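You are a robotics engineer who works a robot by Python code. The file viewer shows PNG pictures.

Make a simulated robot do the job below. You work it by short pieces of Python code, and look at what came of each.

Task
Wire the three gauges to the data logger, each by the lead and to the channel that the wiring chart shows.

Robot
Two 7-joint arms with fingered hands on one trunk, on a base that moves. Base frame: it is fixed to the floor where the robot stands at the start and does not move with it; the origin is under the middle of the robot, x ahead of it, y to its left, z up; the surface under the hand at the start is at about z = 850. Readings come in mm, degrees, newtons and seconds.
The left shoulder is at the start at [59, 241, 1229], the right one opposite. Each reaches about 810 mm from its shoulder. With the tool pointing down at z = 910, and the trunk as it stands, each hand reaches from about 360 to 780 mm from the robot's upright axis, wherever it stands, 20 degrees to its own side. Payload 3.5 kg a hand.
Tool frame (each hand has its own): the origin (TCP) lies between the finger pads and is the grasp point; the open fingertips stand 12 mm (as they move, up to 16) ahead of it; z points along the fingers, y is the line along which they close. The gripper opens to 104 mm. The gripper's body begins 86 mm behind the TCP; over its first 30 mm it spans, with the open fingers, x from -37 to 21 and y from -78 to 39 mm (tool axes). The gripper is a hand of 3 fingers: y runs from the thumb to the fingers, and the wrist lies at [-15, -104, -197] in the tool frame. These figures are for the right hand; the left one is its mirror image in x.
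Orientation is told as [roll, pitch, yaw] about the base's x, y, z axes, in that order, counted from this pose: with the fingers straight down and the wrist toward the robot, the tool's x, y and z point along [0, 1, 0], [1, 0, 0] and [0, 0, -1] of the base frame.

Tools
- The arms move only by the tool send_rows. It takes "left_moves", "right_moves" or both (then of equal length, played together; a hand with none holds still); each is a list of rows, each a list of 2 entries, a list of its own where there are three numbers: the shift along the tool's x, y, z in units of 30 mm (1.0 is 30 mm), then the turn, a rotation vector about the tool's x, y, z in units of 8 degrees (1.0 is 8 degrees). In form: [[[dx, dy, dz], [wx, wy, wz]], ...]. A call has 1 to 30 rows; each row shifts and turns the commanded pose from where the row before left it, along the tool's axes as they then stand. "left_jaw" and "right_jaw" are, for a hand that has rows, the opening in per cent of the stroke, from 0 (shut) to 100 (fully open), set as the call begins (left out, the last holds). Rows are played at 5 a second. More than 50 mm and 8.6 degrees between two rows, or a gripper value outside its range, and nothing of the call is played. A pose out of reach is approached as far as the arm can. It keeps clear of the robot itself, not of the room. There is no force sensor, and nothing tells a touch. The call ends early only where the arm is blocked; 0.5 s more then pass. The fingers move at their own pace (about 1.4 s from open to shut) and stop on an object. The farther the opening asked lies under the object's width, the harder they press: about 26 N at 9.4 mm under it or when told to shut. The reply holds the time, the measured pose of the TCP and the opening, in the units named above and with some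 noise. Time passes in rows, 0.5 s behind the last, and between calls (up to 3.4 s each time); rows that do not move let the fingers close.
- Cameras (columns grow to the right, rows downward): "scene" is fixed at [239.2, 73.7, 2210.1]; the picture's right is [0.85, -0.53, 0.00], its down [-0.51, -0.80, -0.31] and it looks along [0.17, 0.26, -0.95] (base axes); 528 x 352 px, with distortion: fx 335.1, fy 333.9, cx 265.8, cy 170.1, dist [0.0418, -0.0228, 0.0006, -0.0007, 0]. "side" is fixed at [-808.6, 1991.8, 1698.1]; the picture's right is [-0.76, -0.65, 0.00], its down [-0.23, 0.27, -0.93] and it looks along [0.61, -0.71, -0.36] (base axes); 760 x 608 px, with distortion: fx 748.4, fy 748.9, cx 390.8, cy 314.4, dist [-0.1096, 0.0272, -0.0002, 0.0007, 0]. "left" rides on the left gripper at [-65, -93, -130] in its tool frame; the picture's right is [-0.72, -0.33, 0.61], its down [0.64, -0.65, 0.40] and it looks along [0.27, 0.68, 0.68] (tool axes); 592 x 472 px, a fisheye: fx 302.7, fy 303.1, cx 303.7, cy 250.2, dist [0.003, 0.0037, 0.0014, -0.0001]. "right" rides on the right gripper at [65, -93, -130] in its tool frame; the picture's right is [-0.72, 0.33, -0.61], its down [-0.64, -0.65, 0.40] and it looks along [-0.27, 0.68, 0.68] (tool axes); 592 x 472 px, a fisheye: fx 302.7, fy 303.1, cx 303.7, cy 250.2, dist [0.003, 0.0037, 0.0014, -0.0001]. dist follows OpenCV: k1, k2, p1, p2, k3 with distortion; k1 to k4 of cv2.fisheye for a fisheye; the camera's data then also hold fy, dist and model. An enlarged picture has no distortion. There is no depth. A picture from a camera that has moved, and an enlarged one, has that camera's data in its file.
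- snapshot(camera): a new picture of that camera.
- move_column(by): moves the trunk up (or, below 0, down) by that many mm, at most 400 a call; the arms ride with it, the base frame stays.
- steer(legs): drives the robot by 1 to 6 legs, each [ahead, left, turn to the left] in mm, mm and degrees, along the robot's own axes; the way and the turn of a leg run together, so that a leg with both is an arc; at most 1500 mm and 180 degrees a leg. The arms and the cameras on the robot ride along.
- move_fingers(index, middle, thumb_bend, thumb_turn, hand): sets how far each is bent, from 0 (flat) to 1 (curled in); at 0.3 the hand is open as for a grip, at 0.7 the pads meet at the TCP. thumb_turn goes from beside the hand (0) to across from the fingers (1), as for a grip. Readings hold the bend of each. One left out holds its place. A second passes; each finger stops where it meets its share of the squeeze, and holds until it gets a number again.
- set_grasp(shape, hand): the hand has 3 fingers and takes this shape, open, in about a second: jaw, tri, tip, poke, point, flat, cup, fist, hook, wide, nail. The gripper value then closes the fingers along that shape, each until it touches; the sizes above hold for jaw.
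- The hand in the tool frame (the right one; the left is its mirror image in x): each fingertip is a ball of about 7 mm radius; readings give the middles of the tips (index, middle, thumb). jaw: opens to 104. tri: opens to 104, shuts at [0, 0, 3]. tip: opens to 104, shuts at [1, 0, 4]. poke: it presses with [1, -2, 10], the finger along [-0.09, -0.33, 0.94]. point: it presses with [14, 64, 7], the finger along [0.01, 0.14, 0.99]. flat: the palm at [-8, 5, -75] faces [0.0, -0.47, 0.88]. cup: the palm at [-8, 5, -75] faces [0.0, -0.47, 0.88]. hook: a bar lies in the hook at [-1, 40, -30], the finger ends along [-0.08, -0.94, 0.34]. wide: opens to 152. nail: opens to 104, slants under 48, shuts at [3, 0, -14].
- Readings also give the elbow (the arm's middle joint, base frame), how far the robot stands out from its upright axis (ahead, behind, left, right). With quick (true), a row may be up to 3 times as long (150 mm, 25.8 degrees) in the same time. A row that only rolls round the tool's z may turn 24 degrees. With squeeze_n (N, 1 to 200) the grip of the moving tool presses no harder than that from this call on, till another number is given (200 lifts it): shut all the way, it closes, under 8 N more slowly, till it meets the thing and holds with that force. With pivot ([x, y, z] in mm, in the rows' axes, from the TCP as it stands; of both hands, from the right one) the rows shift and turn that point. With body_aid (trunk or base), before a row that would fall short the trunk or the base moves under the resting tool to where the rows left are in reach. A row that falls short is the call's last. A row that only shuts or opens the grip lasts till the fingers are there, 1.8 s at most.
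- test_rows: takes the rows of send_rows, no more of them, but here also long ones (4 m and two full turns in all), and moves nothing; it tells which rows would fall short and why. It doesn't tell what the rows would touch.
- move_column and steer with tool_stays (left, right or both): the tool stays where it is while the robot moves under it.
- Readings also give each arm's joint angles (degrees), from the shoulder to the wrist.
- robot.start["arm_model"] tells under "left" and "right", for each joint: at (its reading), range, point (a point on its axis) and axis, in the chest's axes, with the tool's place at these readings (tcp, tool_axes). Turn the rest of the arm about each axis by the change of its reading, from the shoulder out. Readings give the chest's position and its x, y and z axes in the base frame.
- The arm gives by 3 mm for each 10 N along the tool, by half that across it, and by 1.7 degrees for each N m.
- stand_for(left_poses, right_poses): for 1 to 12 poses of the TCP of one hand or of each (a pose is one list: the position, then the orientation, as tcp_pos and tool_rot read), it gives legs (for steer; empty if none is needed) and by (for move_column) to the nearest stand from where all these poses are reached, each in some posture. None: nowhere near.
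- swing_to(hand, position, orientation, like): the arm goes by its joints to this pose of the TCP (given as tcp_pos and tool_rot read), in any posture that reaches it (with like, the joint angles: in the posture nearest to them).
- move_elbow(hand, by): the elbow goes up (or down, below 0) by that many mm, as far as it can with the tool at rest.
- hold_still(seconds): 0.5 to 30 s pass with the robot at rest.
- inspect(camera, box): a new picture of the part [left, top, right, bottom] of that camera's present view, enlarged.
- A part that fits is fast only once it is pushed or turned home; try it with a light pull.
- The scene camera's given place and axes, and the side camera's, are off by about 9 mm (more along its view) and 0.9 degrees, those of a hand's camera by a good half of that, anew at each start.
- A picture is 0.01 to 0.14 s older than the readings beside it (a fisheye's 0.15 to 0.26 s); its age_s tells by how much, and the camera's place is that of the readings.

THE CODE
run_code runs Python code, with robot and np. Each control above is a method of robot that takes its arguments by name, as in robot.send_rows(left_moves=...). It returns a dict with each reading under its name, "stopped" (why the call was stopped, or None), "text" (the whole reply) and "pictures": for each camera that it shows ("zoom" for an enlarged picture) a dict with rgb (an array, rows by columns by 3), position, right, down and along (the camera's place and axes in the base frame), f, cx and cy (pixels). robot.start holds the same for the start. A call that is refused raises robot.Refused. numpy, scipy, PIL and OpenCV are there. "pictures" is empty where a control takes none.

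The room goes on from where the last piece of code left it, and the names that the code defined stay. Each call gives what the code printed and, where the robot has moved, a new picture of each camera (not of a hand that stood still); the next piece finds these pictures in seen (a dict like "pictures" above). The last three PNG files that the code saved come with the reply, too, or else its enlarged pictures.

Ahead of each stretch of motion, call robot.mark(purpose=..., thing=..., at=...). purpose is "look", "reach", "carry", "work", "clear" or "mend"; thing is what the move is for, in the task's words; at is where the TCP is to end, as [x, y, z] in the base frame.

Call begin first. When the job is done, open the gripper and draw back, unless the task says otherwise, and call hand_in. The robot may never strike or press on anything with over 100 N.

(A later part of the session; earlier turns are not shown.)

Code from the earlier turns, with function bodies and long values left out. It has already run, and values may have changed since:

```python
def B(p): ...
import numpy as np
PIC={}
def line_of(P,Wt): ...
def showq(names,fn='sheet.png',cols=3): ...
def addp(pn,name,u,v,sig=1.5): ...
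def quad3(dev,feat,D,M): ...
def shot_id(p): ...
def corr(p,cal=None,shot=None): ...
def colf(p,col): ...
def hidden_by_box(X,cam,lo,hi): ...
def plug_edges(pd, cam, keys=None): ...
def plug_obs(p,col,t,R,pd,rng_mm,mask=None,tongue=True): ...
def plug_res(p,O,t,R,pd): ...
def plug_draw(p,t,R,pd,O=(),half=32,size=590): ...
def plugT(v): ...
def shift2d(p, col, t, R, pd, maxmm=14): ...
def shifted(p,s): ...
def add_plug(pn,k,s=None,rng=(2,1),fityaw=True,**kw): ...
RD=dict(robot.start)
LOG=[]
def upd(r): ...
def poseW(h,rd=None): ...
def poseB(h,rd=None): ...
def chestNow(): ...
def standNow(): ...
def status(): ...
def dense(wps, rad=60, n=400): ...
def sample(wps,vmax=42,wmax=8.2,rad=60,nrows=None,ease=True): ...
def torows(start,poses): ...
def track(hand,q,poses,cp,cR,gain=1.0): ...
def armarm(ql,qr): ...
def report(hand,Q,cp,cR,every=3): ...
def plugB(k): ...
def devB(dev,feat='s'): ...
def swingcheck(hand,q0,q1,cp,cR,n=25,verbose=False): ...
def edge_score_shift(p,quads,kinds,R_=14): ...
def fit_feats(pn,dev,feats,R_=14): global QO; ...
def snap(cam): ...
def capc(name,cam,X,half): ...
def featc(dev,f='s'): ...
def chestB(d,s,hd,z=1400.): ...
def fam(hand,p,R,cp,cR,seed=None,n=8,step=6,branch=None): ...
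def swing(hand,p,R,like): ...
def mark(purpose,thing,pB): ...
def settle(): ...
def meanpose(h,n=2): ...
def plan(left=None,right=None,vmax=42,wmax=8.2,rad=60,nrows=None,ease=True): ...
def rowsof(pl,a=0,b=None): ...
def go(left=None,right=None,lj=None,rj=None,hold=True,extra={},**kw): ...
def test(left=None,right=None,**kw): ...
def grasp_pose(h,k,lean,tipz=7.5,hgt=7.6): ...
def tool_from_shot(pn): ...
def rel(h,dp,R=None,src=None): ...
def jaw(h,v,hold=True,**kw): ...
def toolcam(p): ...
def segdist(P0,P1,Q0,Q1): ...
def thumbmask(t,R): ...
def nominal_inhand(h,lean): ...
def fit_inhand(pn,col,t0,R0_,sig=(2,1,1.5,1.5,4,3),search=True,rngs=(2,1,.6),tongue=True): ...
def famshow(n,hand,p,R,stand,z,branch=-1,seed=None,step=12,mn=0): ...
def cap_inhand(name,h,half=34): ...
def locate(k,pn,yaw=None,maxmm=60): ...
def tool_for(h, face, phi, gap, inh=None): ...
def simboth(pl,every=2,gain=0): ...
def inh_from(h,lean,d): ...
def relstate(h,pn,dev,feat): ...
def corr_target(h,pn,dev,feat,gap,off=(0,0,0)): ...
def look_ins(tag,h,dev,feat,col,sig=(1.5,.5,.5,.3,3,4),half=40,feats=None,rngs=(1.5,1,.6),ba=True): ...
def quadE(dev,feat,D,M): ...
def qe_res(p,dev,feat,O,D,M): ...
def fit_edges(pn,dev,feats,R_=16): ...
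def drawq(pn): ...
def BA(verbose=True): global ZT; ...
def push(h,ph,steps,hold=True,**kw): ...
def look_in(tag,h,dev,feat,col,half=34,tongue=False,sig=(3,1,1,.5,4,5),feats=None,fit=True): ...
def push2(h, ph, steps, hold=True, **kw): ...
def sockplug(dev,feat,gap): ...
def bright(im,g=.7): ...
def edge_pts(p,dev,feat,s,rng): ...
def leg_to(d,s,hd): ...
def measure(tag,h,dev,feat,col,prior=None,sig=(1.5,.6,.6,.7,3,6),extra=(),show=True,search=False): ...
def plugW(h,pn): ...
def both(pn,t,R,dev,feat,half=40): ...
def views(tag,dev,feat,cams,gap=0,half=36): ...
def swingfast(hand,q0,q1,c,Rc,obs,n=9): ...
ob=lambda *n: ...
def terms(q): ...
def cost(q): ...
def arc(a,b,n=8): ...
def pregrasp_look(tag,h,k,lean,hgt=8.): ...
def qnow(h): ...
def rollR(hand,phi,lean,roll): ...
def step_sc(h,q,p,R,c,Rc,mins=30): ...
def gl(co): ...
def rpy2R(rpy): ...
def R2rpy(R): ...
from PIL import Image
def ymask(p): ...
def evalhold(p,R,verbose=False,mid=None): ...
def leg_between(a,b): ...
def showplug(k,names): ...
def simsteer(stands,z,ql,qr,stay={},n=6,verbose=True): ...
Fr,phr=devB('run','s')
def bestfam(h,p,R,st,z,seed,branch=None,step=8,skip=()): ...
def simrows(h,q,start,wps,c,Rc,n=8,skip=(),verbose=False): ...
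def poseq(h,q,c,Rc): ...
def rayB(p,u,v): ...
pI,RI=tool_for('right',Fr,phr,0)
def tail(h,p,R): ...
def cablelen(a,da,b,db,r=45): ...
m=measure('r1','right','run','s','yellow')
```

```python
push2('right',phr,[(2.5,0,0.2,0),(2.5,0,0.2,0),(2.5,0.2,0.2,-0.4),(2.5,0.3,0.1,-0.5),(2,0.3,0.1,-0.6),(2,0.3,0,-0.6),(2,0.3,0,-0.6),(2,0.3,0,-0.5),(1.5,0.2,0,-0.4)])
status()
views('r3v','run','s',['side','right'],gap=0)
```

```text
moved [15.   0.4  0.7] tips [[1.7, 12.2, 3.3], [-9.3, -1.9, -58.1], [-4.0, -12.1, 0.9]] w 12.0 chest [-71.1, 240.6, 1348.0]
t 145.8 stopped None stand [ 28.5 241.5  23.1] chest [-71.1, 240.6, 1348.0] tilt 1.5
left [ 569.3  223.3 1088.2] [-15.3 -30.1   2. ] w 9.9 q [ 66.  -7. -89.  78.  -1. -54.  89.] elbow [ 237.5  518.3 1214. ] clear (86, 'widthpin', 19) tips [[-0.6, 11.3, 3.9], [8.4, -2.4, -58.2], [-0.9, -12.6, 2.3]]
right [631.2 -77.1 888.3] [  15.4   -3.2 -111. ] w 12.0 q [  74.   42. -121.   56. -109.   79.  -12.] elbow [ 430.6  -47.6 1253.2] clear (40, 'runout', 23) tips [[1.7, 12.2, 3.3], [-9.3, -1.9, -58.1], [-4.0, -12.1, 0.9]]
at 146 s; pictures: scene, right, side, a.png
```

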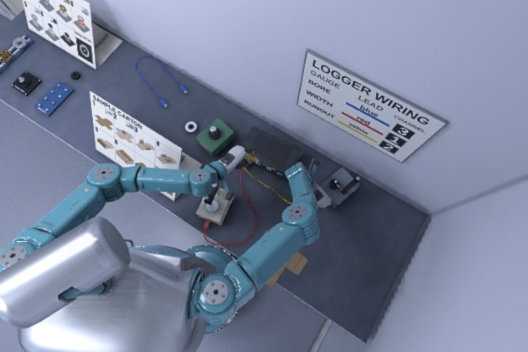

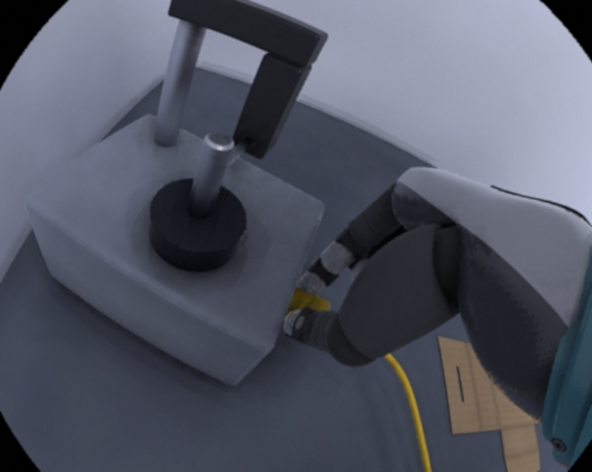

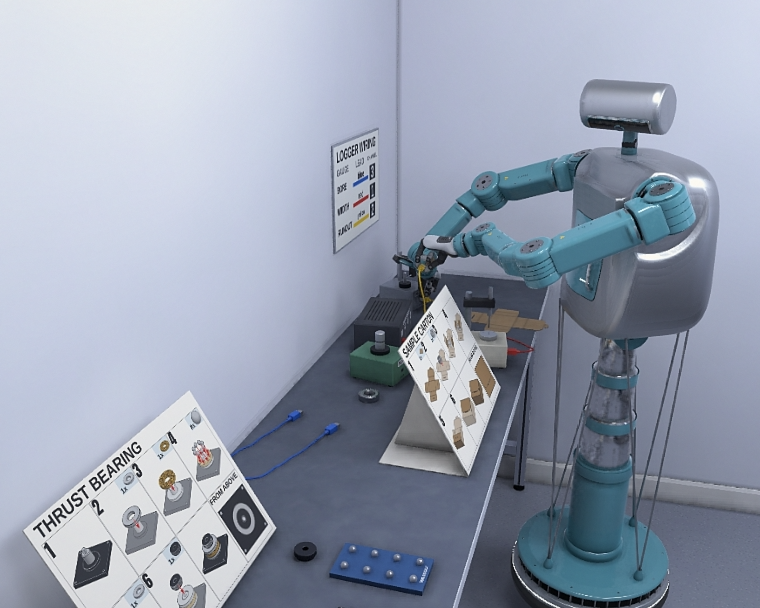

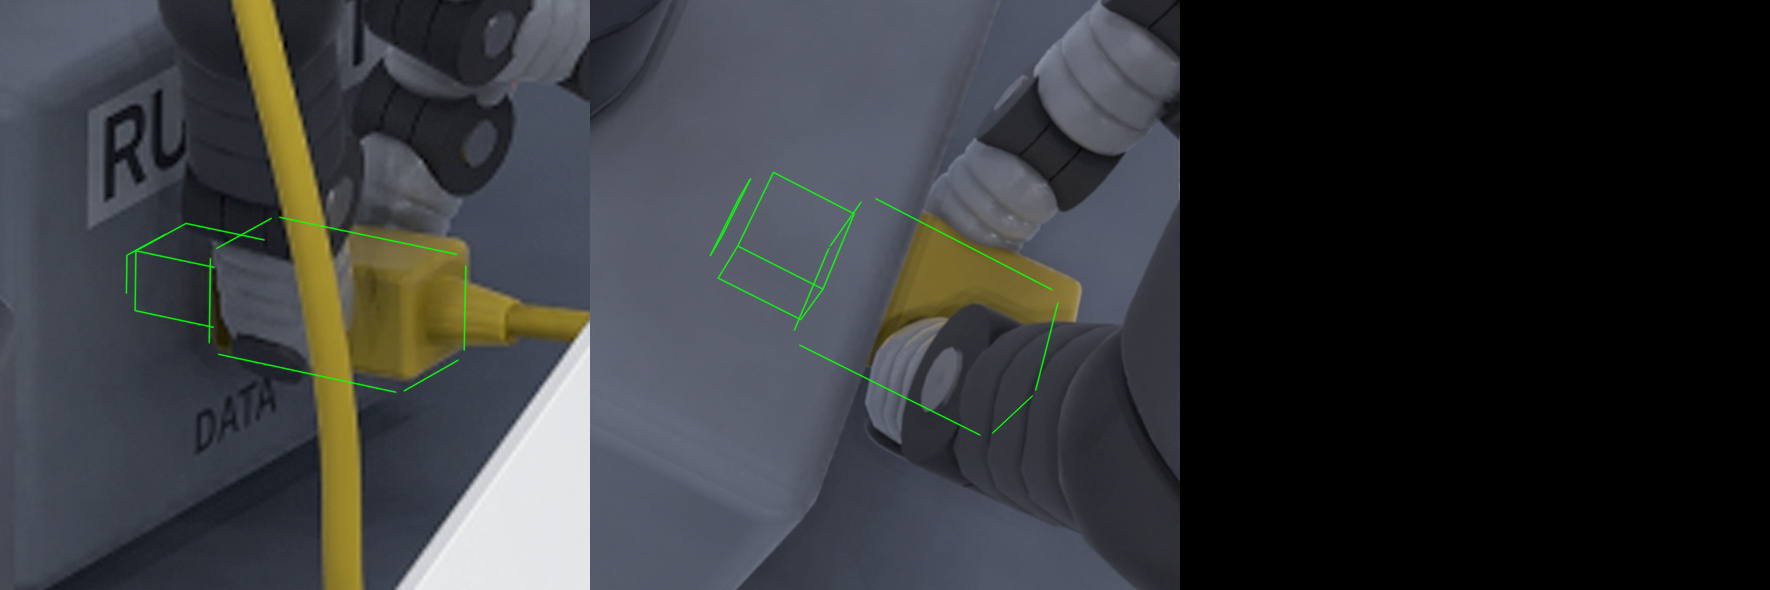

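```python
push2('right',phr,[(1,0.2,-0.6,-0.3),(1,0.2,-0.5,-0.3),(1,0.1,-0.2,-0.2)])
views('r4v','run','s',['side','right'],gap=0)
print([k for k in PIC if k.startswith('r3v') or k.startswith('r4v')])
```

```text
moved [ 2.9  0.7 -0.1] tips [[1.7, 12.2, 3.3], [-9.3, -1.9, -58.1], [-4.6, -11.3, 1.2]] w 11.7 chest [-71.5, 240.3, 1348.7]
['r3vsi', 'r3vri', 'r4vsi', 'r4vri']
at 147 s; pictures: scene, side, a.png
```

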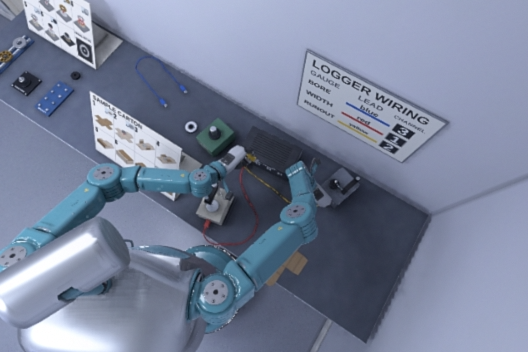

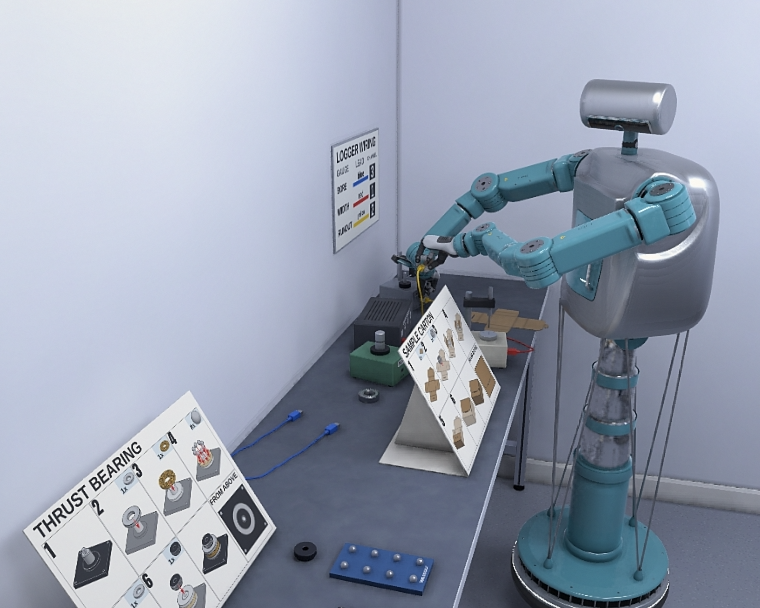

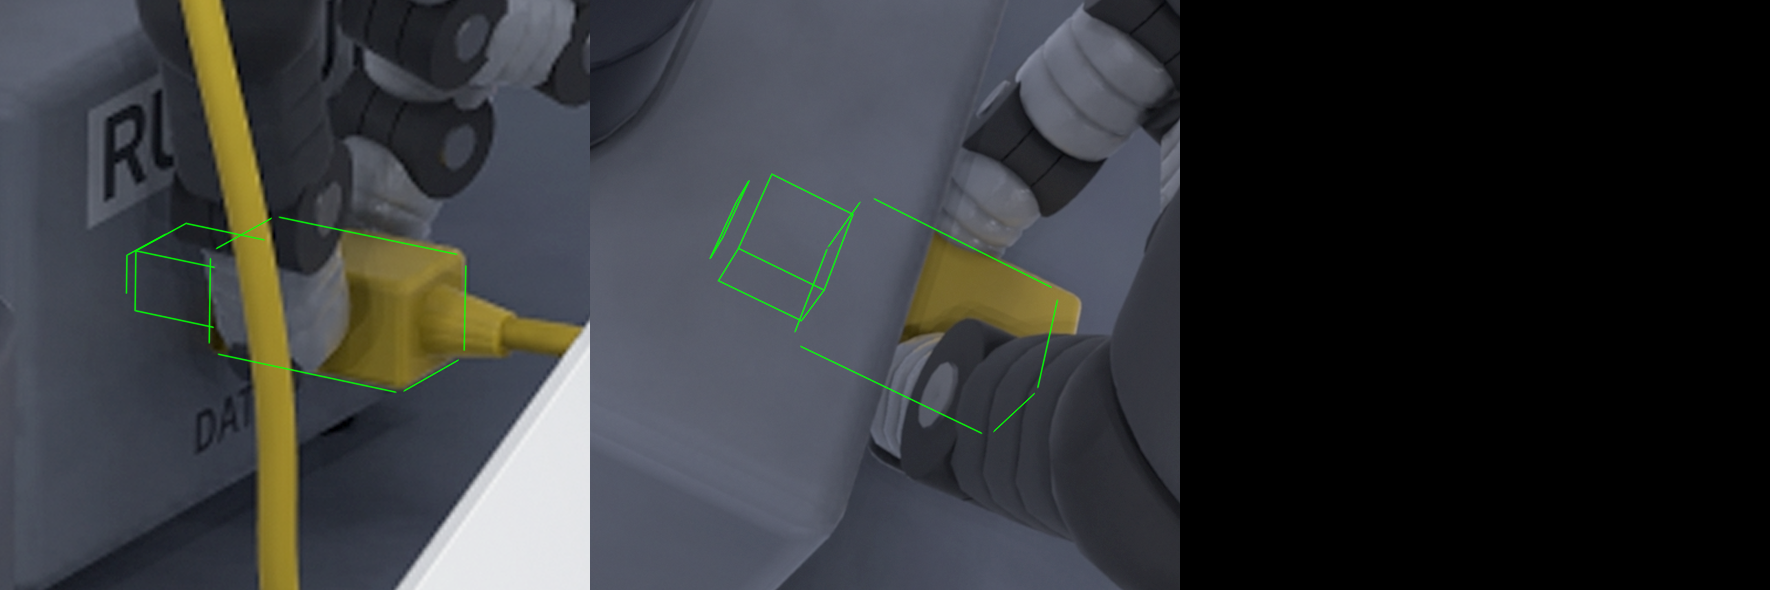

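```python
push2('right',phr,[(-3,-0.6,0,1.0),(-3,-0.6,0,1.0),(-2.5,-0.5,0,1.0),(-2,-0.3,0,0.7),(-2,0,0,0.4)])
status()
views('r5v','run','s',['side','right'],gap=0)
```

```text
moved [-4.  -1.3 -0.7] tips [[1.7, 12.2, 3.3], [-9.3, -1.9, -58.1], [-2.4, -11.8, 0.9]] w 11.8 chest [-69.9, 241.6, 1348.4]
t 149.3 stopped None stand [ 28.5 241.5  23.1] chest [-69.9, 241.6, 1348.4] tilt 1.6
left [ 571.   223.7 1087.4] [-15.2 -30.    1.9] w 10.2 q [ 66.  -7. -89.  78.  -1. -54.  89.] elbow [ 237.5  518.3 1214. ] clear (85, 'widthpin', 19) tips [[-1.3, 11.0, 4.2], [8.4, -2.4, -58.2], [-2.2, -13.2, 2.7]]
right [630.  -77.6 887.5] [  16.2   -3.1 -107.5] w 11.8 q [  74.   43. -122.   61. -112.   78.  -10.] elbow [ 428.7  -54.4 1258.4] clear (41, 'runout', 23) tips [[1.7, 12.2, 3.3], [-9.3, -1.9, -58.1], [-2.4, -11.8, 0.9]]
at 150 s; pictures: scene, right, side, a.png
```

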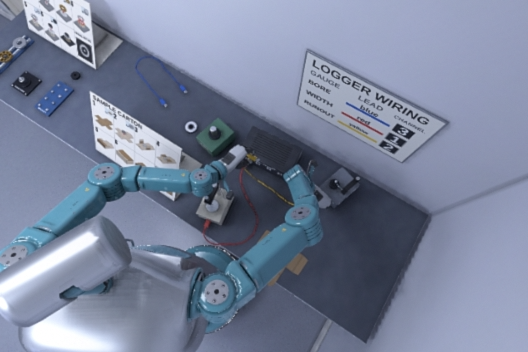

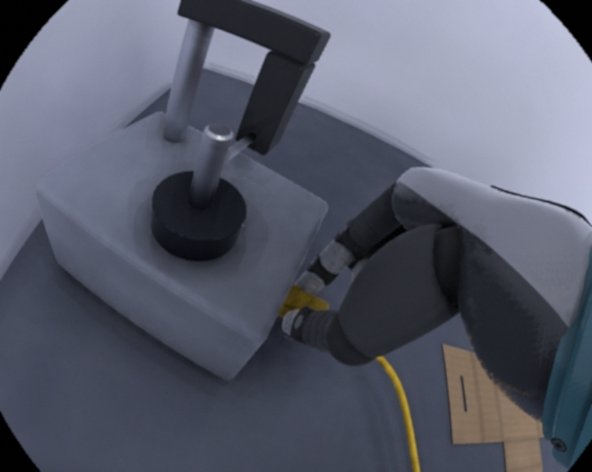

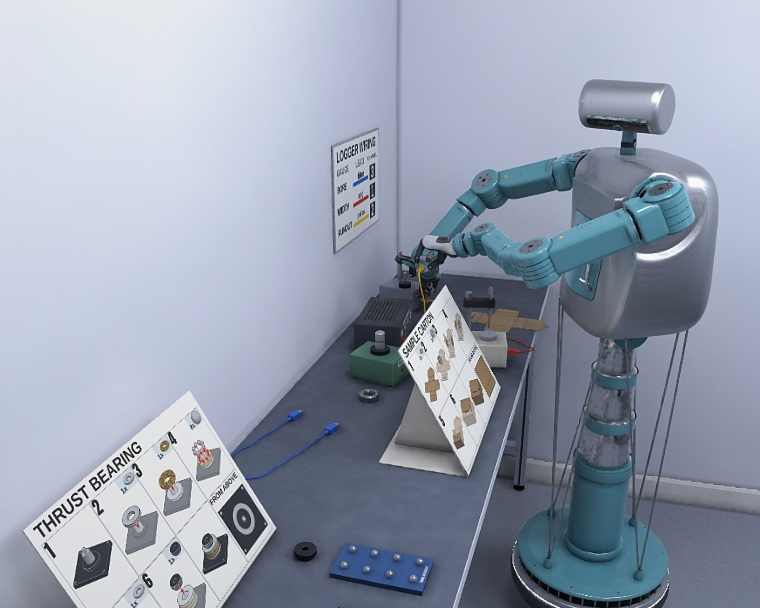

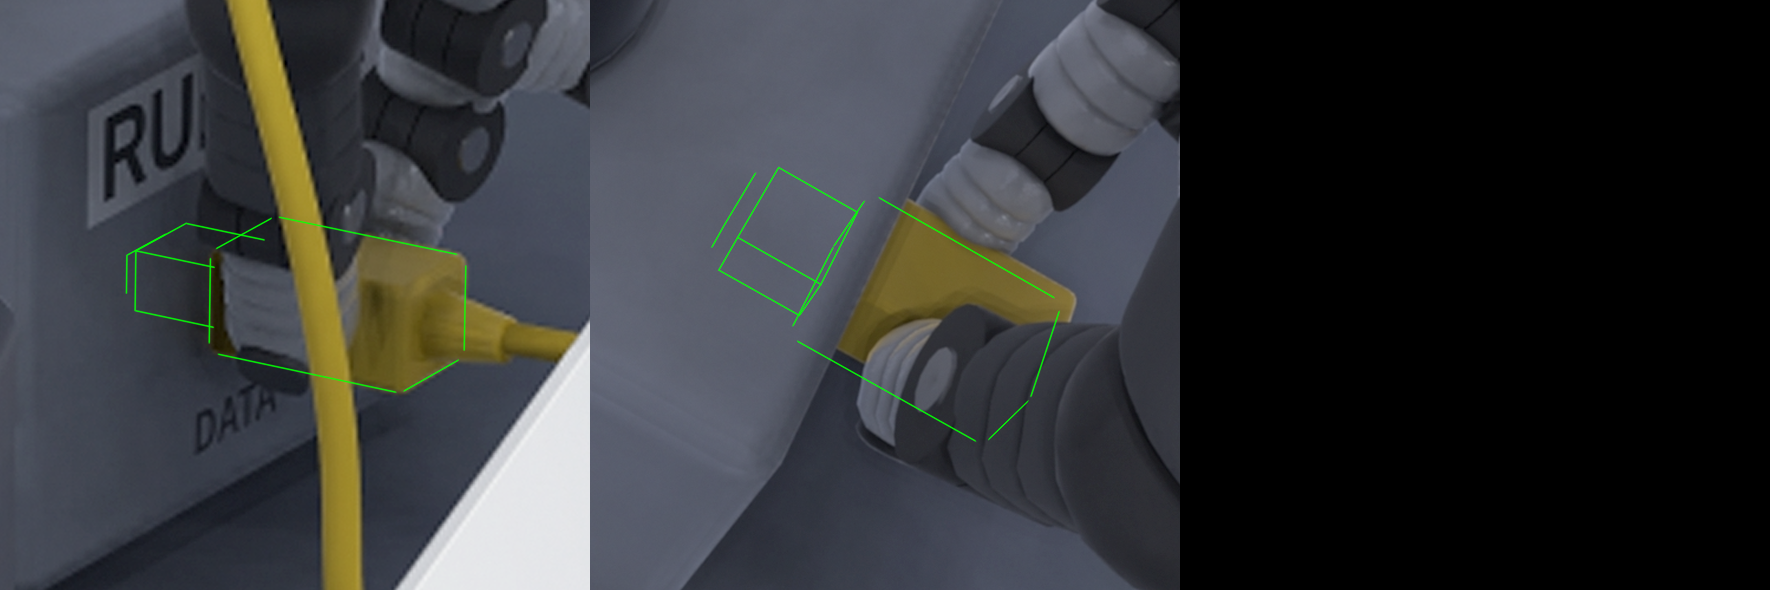

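```python
push2('right',phr,[(-1.2,0,0,0),(-1.2,0,0,0)])
status()
views('r6v','run','s',['side'],gap=0)
```

```text
moved [-1.2  0.4 -0. ] tips [[1.1, 12.5, 4.1], [-9.3, -1.9, -58.1], [-2.4, -11.8, 0.9]] w 11.8 chest [-69.1, 241.6, 1348.4]
t 151.2 stopped None stand [ 28.5 241.5  23.1] chest [-69.1, 241.6, 1348.4] tilt 1.7
left [ 571.4  223.5 1087.1] [-15.2 -30.    1.9] w 10.2 q [ 66.  -7. -89.  78.  -1. -54.  89.] elbow [ 237.5  518.3 1214. ] clear (85, 'widthpin', 19) tips [[-1.3, 11.0, 4.2], [8.4, -2.4, -58.2], [-0.9, -12.6, 2.4]]
right [629.  -76.9 887.5] [  16.2   -3.1 -107.5] w 11.8 q [  75.   44. -122.   62. -113.   78.  -10.] elbow [ 428.2  -58.9 1261.5] clear (41, 'runout', 23) tips [[1.1, 12.5, 4.1], [-9.3, -1.9, -58.1], [-2.4, -11.8, 0.9]]
at 151 s; pictures: scene, side, a.png
```

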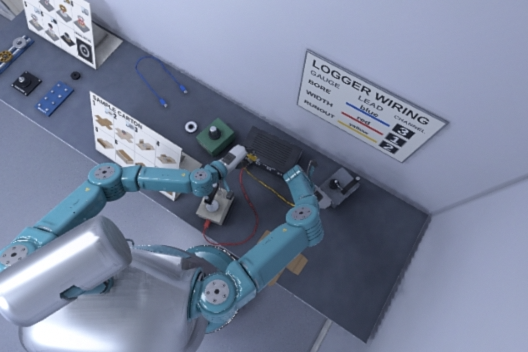

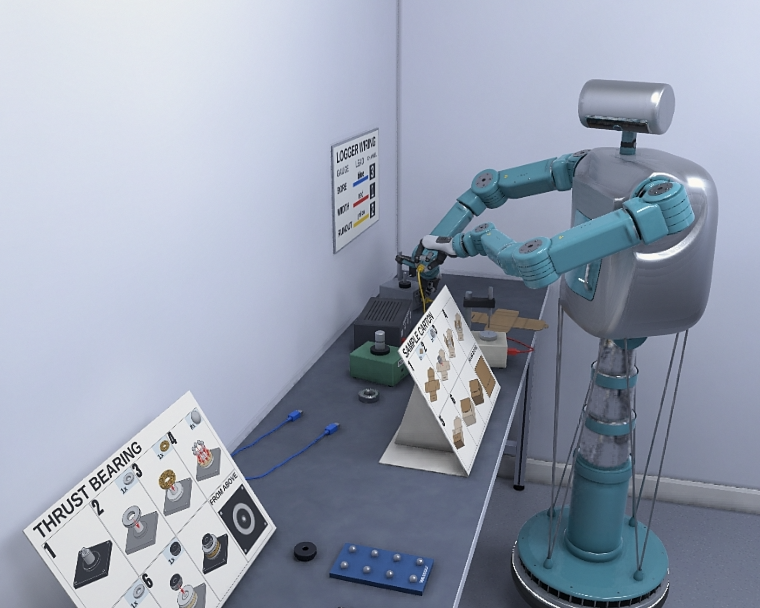

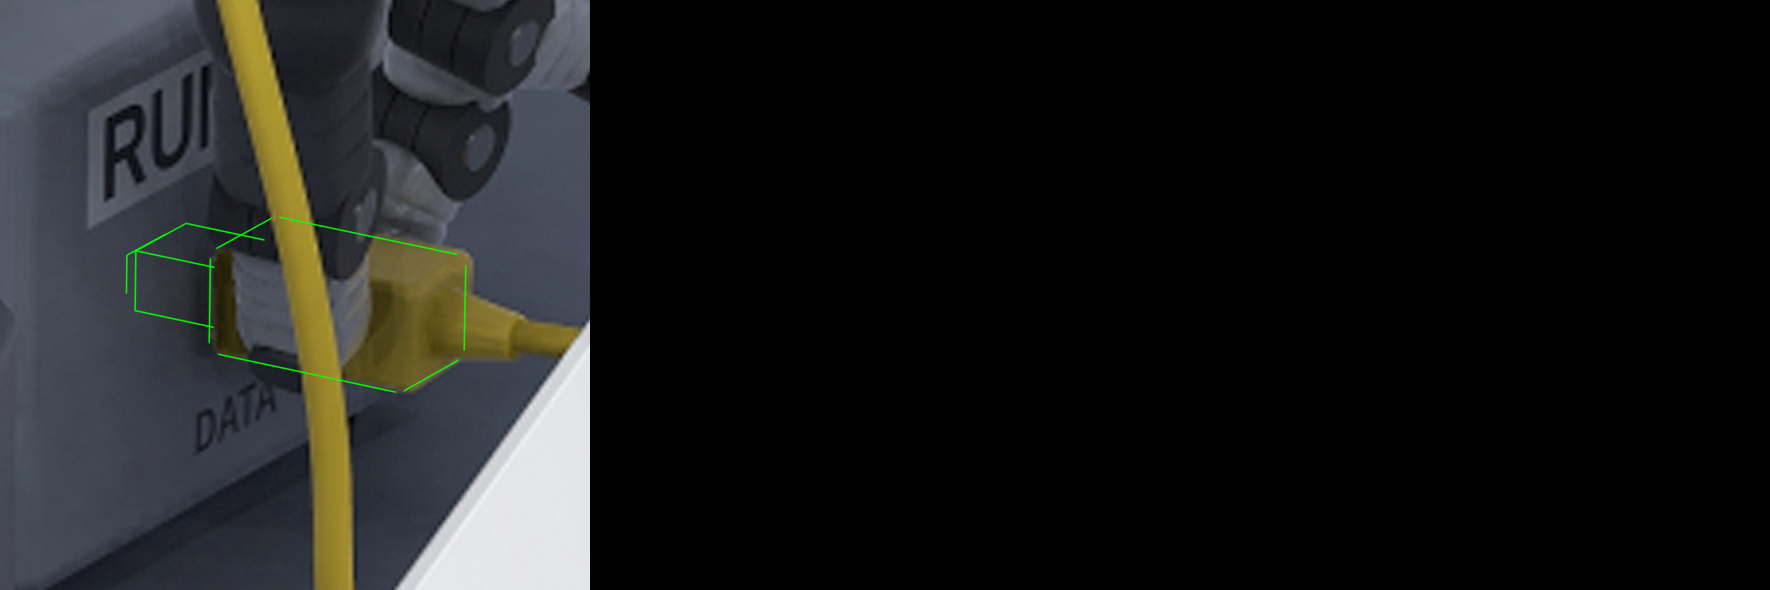

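```python
print(type(LOG),len(LOG),type(LOG[0]), LOG[0].keys() if hasattr(LOG[0],'keys') else LOG[0])
print(list(PIC.keys()))
```

```text
<class 'list'> 88 <class 'dict'> dict_keys(['stopped', 'text', 'time', 'left_tcp_pos', 'left_tool_rot', 'left_gripper_width', 'left_shape', 'left_bend', 'left_fingertips', 'left_joint angles', 'left_elbow', 'right_tcp_pos', 'right_tool_rot', 'right_gripper_width', 'right_shape', 'right_bend', 'right_fingertips', 'right_joint angles', 'right_elbow', 'trunk travel left (down, up)', 'robot x, y, heading', 'stands out', 'chest position', 'chest axes'])
['0r_run', '0r_log', '0l_log12', '0l_log34', '0l_run', '0l_red', '0s_run', '0s_bore', '0s_log', '0c_run', '0c_red', '0l_f', '0l_t', '0s_ltips', '0r_f', '0r_t', '0s_rtips', '0r1', '0r2', '0l1', '0c_log', '0r3', '0s_red', '0s_yb', '0c_yb', '0c_cream', '0c_green', '0s2', '0s3', '0l2', '0l3', '0c_sign', '0s_sign', '0scene', '0right', '0left', '0side', '1r_run', '1r_log', '1l_log', '1l_run', '1l_bore', '1l_width', '1r_R1', '1l_red', '1l_Y1', '1l_B2', '2c_wall', '2s_wall', '2s_floor', '2r_width', '2c_red', '3r_width', '4l_R2', '4r_width', '4s_ltips', '5l_R2', '5s_R2', '5l_tips', '5s_tips', '6l_R2', '6s_R2', '7l', '7s_R1', '7c_R1', '7c_all', '7l_run', '7l_log', '8r_R1', '9r', '9s_R1', '9l', '10l', '10r', '11s', '12l', '12l_log', '13l', '13l_1', '13l_2', '13l_3', '14l', '15l', '15s', '15r', '16l', '16s', '16r', '16c', '17s', '17r', '17l', '18s', '18r', '18l', '18r_w', '18r_log', '19s', '19r', '19c', '19l', '19l_log', '19l_run', '19l_bore', '19r_log', '19r_w', '19r_bore', '20r', '20r_w', '20r_log', '21rd', '21r', '21r_run', '21r_log', '21s', '21c', '22ri', '22si', '22sc', '23ri', '23si', '23sc', '24ri', '24si', '24sc', '25ri', '25si', '25sc', '25c_sign', '26ri', '26si', '26sc', '27l_Y1', '27l_Y2', '27l_B1',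 '27l_B2', '27l_bore', '27r_bore', '28l', 'y1a', 'y2s', 'y2c', 'ycs', 'ycc', 'y1b', 'y2s2', 'y2c2', 'ycs2', 'y2s3', 'y2r', 'y2a', 'yc3s', 'y2b', 'r1d', 'r1', 'r1vsc', 'r1vsi', 'r1vle', 'r2vsc', 'r2vsi', 'r2vri', 'r3vsi', 'r3vri', 'r4vsi', 'r4vri', 'r5vsi', 'r5vri', 'r6vsi']
at 151 s; pictures: none, as the robot has not moved
```

```python
for i,e in enumerate(LOG):
    for h in ('left','right'):
        p=B(np.array(e[h+'_tcp_pos']))
        if p[2]<900 and ((h=='left' and abs(p[1]-279)<20) or (h=='right' and (abs(p[1]-269)<40 or abs(p[1]+75)<20))):
            print(i,e['time'],h,np.round(p,1),np.round(e[h+'_tool_rot'],1),'chest',np.round(B(np.array(e['chest position'])),1),'ax',np.round(np.array(e['chest axes'])[0][2]*1000,1),np.round(np.array(e['chest axes'])[1][2]*1000,1),'tips',e[h+'_fingertips'][0],e[h+'_fingertips'][2],e[h+'_gripper_width'])
ims=[PIC[k]['rgb'] for k in ('23si','24si','25si','26si')]
Image.fromarray(np.hstack([np.array(Image.fromarray(i).resize((480,384))) for i in ims])).save('cmp.png')
ims=[PIC[k]['rgb'] for k in ('16r','17r','18r','19r')]
Image.fromarray(np.hstack([np.array(Image.fromarray(i).resize((480,480))) for i in ims])).save('cmp2.png')
```

```text
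21 39.1 left [552.6 270.4 888.7] [-20.2   0.1 120.5] chest [   4.4   -2.6 1446. ] ax -13.6 0.0 tips [-1.3, 12.2, 3.4] [-2.0, -10.9, 1.8] 11.0
22 39.6 left [552.5 270.4 888.7] [-20.2   0.1 120.5] chest [   4.5   -2.7 1445.9] ax -13.7 0.0 tips [-1.3, 12.2, 3.4] [-2.0, -10.9, 1.8] 11.0
23 40.9 left [580.1 275.5 887.9] [-19.3  -3.6 119.6] chest [   4.7   -2.9 1445.9] ax -13.9 0.1 tips [-1.3, 12.2, 3.4] [-2.0, -10.9, 1.8] 10.9
24 41.5 left [579.9 275.4 887.9] [-19.3  -3.6 119.6] chest [   4.6   -2.7 1445.9] ax -13.8 0.0 tips [-1.3, 12.2, 3.4] [-2.0, -10.9, 1.8] 10.9
25 42.5 left [585.6 275.9 886. ] [-19.3  -3.6 119.6] chest [   3.9   -2.8 1446. ] ax -13.4 0.3 tips [-1.3, 12.2, 3.4] [-0.1, -10.8, 2.3] 10.9
26 43.1 left [585.6 276.  886. ] [-19.3  -3.6 119.6] chest [   4.    -2.7 1446. ] ax -13.4 0.1 tips [-1.3, 12.2, 3.4] [-0.1, -10.8, 2.3] 10.9
27 44.1 left [591.8 277.3 885.6] [-19.   -3.7 119.4] chest [   3.1   -1.2 1446.4] ax -12.7 0.5 tips [0.3, 12.9, 4.3] [1.8, -11.0, 1.9] 11.0
28 44.6 left [591.8 277.2 885.5] [-19.   -3.7 119.4] chest [   3.2   -1.3 1446.4] ax -12.8 0.5 tips [0.3, 12.9, 4.3] [1.8, -11.0, 1.9] 11.0
29 45.9 left [594.4 276.6 886.2] [-18.8  -3.7 124.7] chest [   2.7   -2.5 1446.6] ax -12.2 0.8 tips [-0.2, 14.4, 4.8] [1.6, -10.6, 2.3] 11.1
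30 46.4 left [594.4 276.6 886.2] [-18.9  -3.8 124.6] chest [   2.7   -2.6 1446.6] ax -12.3 0.8 tips [-0.2, 14.4, 4.8] [1.6, -10.6, 2.3] 11.1
31 47.4 left [599.1 274.2 886.2] [-18.8  -3.8 124.7] chest [   2.5   -2.7 1446.6] ax -12.2 0.9 tips [-0.2, 14.4, 4.8] [1.1, -11.1, 2.4] 10.9
32 47.9 left [599.1 274.2 886.2] [-18.7  -3.8 124.7] chest [   2.5   -2.6 1446.6] ax -12.1 0.9 tips [-0.2, 14.4, 4.8] [1.1, -11.1, 2.4] 11.1
33 49.4 left [596.4 275.3 887.2] [-19.4  -3.5 124.3] chest [   5.3   -1.9 1445.2] ax -14.2 -0.5 tips [-0.6, 14.1, 3.9] [1.6, -10.3, 2.0] 10.5
34 49.9 left [596.4 275.3 887.2] [-19.5  -3.5 124.3] chest [   5.1   -2.  1445.2] ax -14.3 -0.5 tips [-0.6, 14.1, 3.9] [1.6, -10.3, 2.0] 10.5
35 51.4 left [594.8 275.3 888.3] [-19.1  -3.4 124.4] chest [   4.7   -1.7 1446. ] ax -13.7 0.0 tips [0.0, 21.3, 3.6] [0.0, -21.6, 1.8] 31.4
40 70.1 right [274.8 260.9 889.9] [ 18.3  -2.  -55.3] chest [-178.5  418.3 1445.7] ax -13.7 0.1 tips [0.7, 9.6, 3.8] [1.1, -15.7, 3.2] 10.9
41 70.6 right [274.5 260.9 889.7] [ 18.1  -1.9 -55.3] chest [-178.5  418.3 1445.7] ax -13.7 0.0 tips [0.7, 9.6, 3.8] [1.1, -15.7, 3.2] 10.9
42 72.3 right [295.4 261.6 886.3] [ 16.5  -2.  -55.5] chest [-179.3  416.9 1446.6] ax -13.1 0.3 tips [5.1, 11.1, 4.2] [0.8, -12.1, 1.9] 11.6
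43 72.9 right [297.2 263.  888. ] [ 16.6  -2.  -55.1] chest [-179.   417.2 1446.6] ax -13.4 0.1 tips [1.0, 9.3, 3.7] [0.5, -13.7, 2.8] 9.9
44 74.7 right [307.4 265.3 886.7] [ 15.9  -2.3 -57.5] chest [-180.6  417.2 1444.9] ax -12.5 0.0 tips [1.0, 10.8, 4.1] [-2.3, -12.6, 2.2] 10.4
45 75.2 right [307.8 265.4 886.9] [ 16.1  -2.3 -57.5] chest [-180.9  417.2 1444.9] ax -12.3 0.0 tips [1.0, 10.8, 4.1] [-3.0, -12.5, 1.2] 10.5
46 75.8 right [308.2 266.3 886.8] [ 16.   -2.3 -58.4] chest [-181.1  417.1 1444.9] ax -12.1 0.0 tips [1.0, 10.8, 4.1] [-4.5, -11.7, 1.9] 10.5
47 76.3 right [308.4 266.3 886.9] [ 16.1  -2.2 -58.5] chest [-181.   417.2 1444.9] ax -12.2 0.0 tips [1.0, 10.8, 4.1] [-4.5, -11.7, 1.9] 10.5
48 77.5 right [304.4 265.6 888.4] [ 16.6  -2.  -58. ] chest [-177.8  418.5 1445.6] ax -14.0 0.0 tips [0.6, 10.0, 3.8] [-0.3, -15.2, 2.9] 10.1
49 78.0 right [304.3 265.3 888.2] [ 16.6  -2.1 -58.1] chest [-177.8  418.4 1445.6] ax -14.1 0.0 tips [0.6, 10.0, 3.8] [-0.4, -13.8, 2.0] 10.1
50 79.6 right [303.5 265.3 887.3] [ 16.4  -2.1 -58.2] chest [-178.3  418.4 1445.6] ax -13.7 0.0 tips [0.4, 23.0, 3.8] [-1.0, -23.3, 2.7] 32.1
76 140.2 right [602.6 -68.4 888.5] [ 15.9  -2.9 -82.7] chest [  40.6  247.5 1348.4] ax -42.1 -0.1 tips [1.0, 10.9, 2.7] [1.4, -13.9, 1.3] 12.3
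77 140.8 right [602.6 -68.8 888.8] [ 15.9  -2.9 -82.7] chest [  40.7  247.5 1348.4] ax -42.1 0.0 tips [1.0, 10.9, 2.7] [1.4, -13.9, 1.3] 12.3
78 142.5 right [616.7 -73.2 887.5] [ 15.9  -3.  -81.7] chest [  40.3  247.5 1348.4] ax -41.9 -0.1 tips [1.0, 10.9, 2.7] [1.4, -13.9, 1.3] 12.3
79 143.0 right [616.8 -73.1 887.6] [ 15.9  -2.9 -81.7] chest [  40.3  247.5 1348.4] ax -41.9 -0.1 tips [1.0, 10.9, 2.7] [1.4, -13.9, 1.3] 12.3
80 145.3 right [631.3 -77.4 888.2] [ 15.4  -3.2 -85.8] chest [  38.6  247.9 1348. ] ax -40.9 -0.7 tips [1.7, 12.2, 3.3] [-4.0, -12.1, 0.9] 12.0
81 145.8 right [631.2 -77.1 888.3] [ 15.4  -3.2 -85.7] chest [  38.5  247.9 1348. ] ax -40.8 -0.8 tips [1.7, 12.2, 3.3] [-4.0, -12.1, 0.9] 12.0
82 146.8 right [634.1 -77.5 888.2] [ 15.5  -3.3 -86.7] chest [  38.   247.8 1348.8] ax -40.4 -1.2 tips [1.7, 12.2, 3.3] [-4.6, -11.3, 1.2] 11.7
83 147.4 right [634.2 -77.5 888.1] [ 15.6  -3.3 -86.8] chest [  38.1  247.8 1348.7] ax -40.5 -1.1 tips [1.7, 12.2, 3.3] [-4.6, -11.3, 1.2] 11.7
84 148.8 right [630.  -77.5 887.5] [ 16.1  -3.1 -82.3] chest [  40.3  248.2 1348.4] ax -42.3 0.3 tips [1.7, 12.2, 3.3] [-2.4, -11.8, 0.9] 11.8
85 149.3 right [630.  -77.6 887.5] [ 16.2  -3.1 -82.2] chest [  40.1  248.3 1348.4] ax -42.2 0.2 tips [1.7, 12.2, 3.3] [-2.4, -11.8, 0.9] 11.8
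86 150.6 right [629.  -76.6 887.4] [ 16.2  -3.1 -82.2] chest [  40.6  248.  1348.4] ax -42.6 0.5 tips [1.1, 12.5, 4.1] [-2.4, -11.8, 0.9] 11.8
87 151.2 right [629.  -76.9 887.5] [ 16.2  -3.1 -82.2] chest [  40.8  248.  1348.4] ax -42.6 0.6 tips [1.1, 12.5, 4.1] [-2.4, -11.8, 0.9] 11.8
at 151 s; pictures: cmp.png, cmp2.png
```

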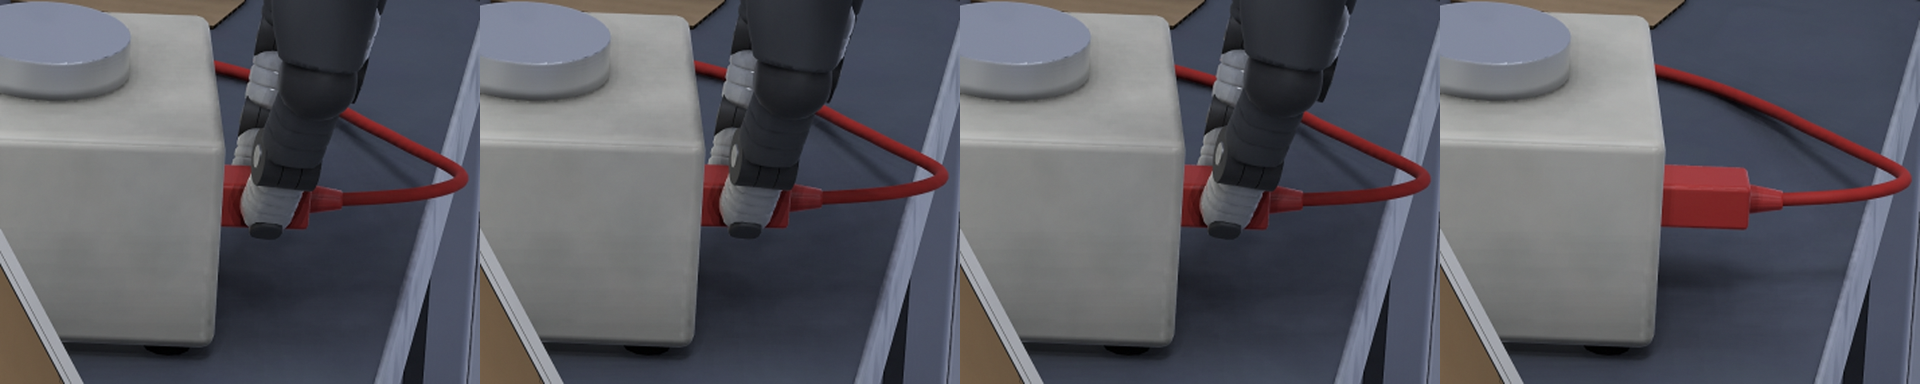

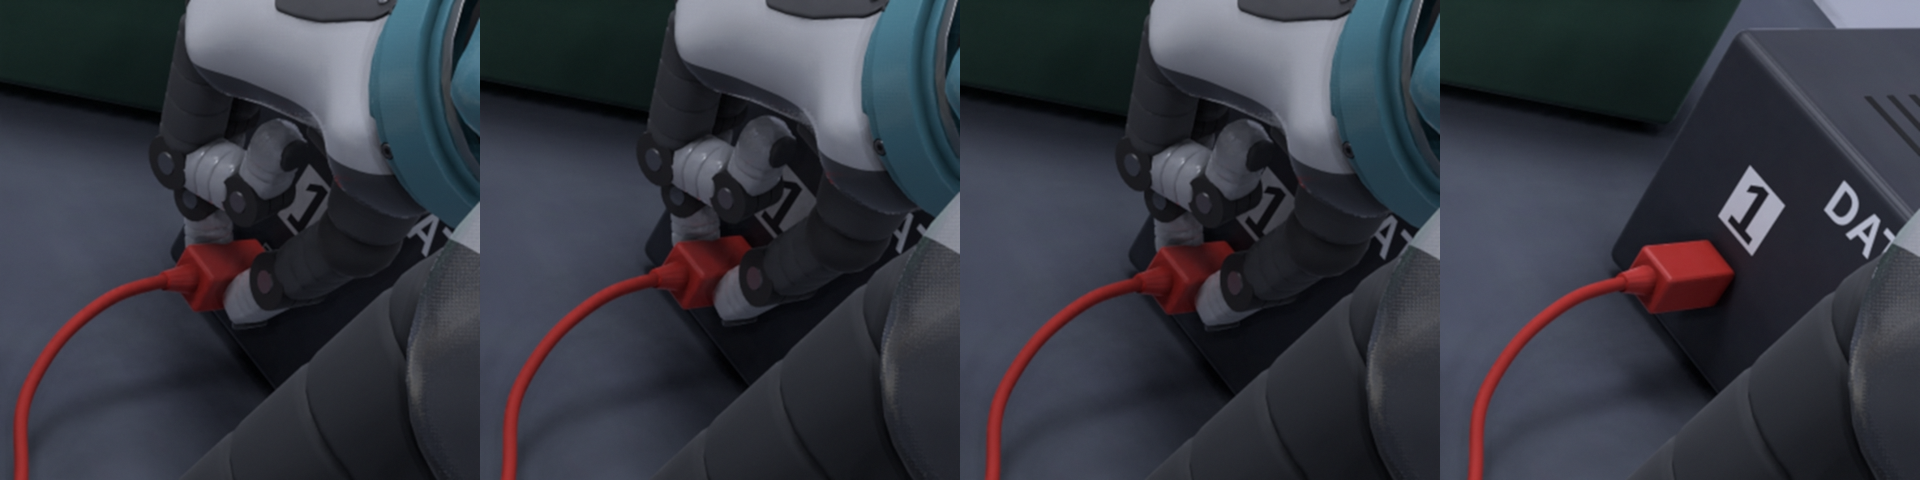

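```python
def load(ref=None):
    a=np.array(RD['chest axes']); v=np.array([a[0][2],a[1][2]])*1000
    return v if ref is None else v-ref
ref=np.array([-42.0,-0.05])
mark('work','yellow lead into RUNOUT',pI)
push2('right',phr,[(3,0.3,0,-0.6),(3,0.4,0,-0.8),(2.5,0.4,0,-0.8),(2,0.3,0,-0.6),(2,0.2,0,-0.4)])
print(load(ref))
views('r7v','run','s',['side'],gap=0)
```

```text
moved [ 4.5 -1.2 -0.2] tips [[0.1, 11.8, 3.4], [-9.3, -1.9, -58.1], [-5.7, -10.9, 0.8]] w 11.7 chest [-71.5, 240.5, 1347.7]
[ 1.1 -0.5]
at 153 s; pictures: scene, right, side, a.png
```

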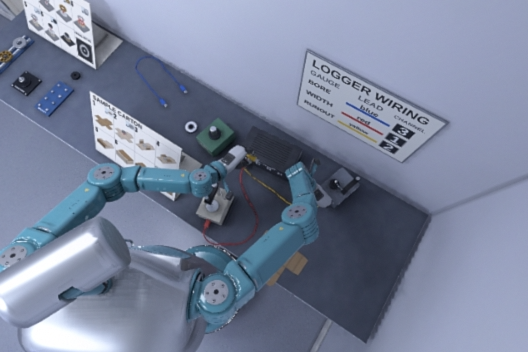

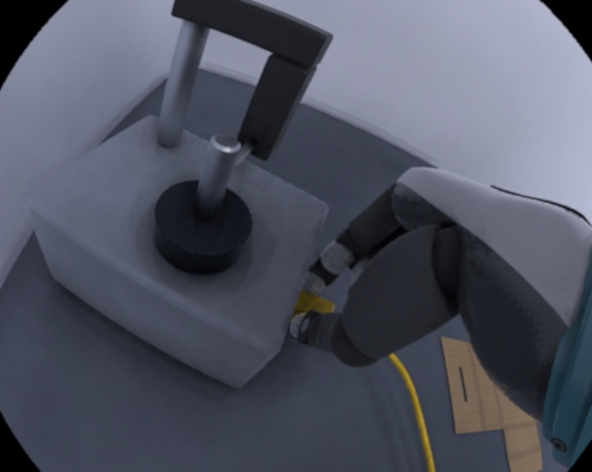

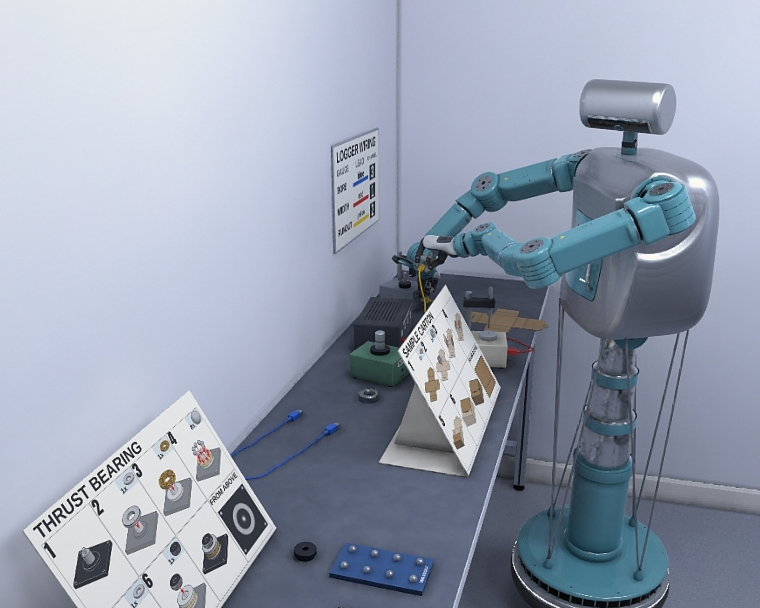

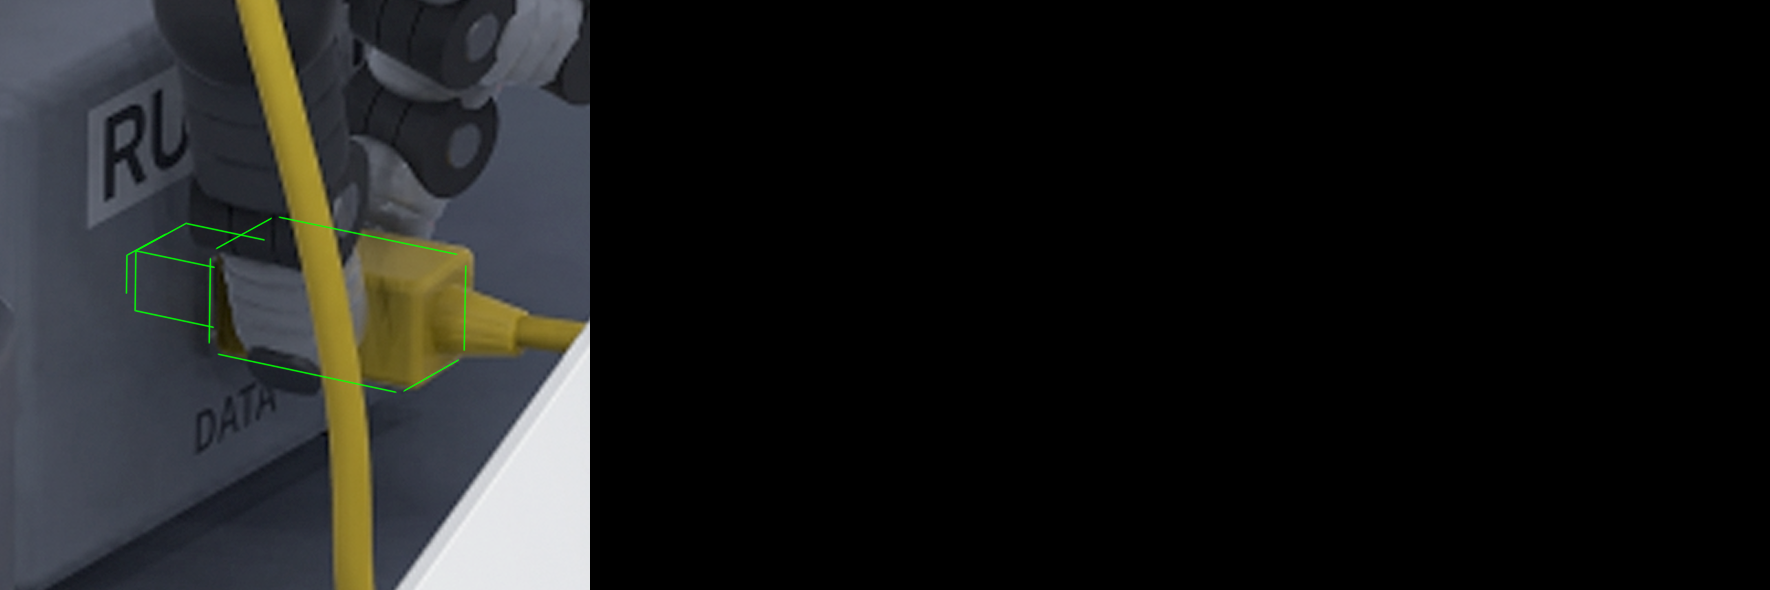

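```python
push2('right',phr,[(1,0.6,-0.3,-0.4),(1,0.5,-0.2,-0.4),(1.2,0.4,0,-0.3)])
print(load(ref))
views('r8v','run','s',['side'],gap=0)
```

```text
moved [ 1.4  1.2 -0.5] tips [[0.1, 11.8, 3.4], [-9.3, -1.9, -58.1], [-7.7, -11.5, 1.2]] w 11.6 chest [-70.9, 239.9, 1348.1]
[ 1.6 -0.8]
at 155 s; pictures: scene, side, a.png
```

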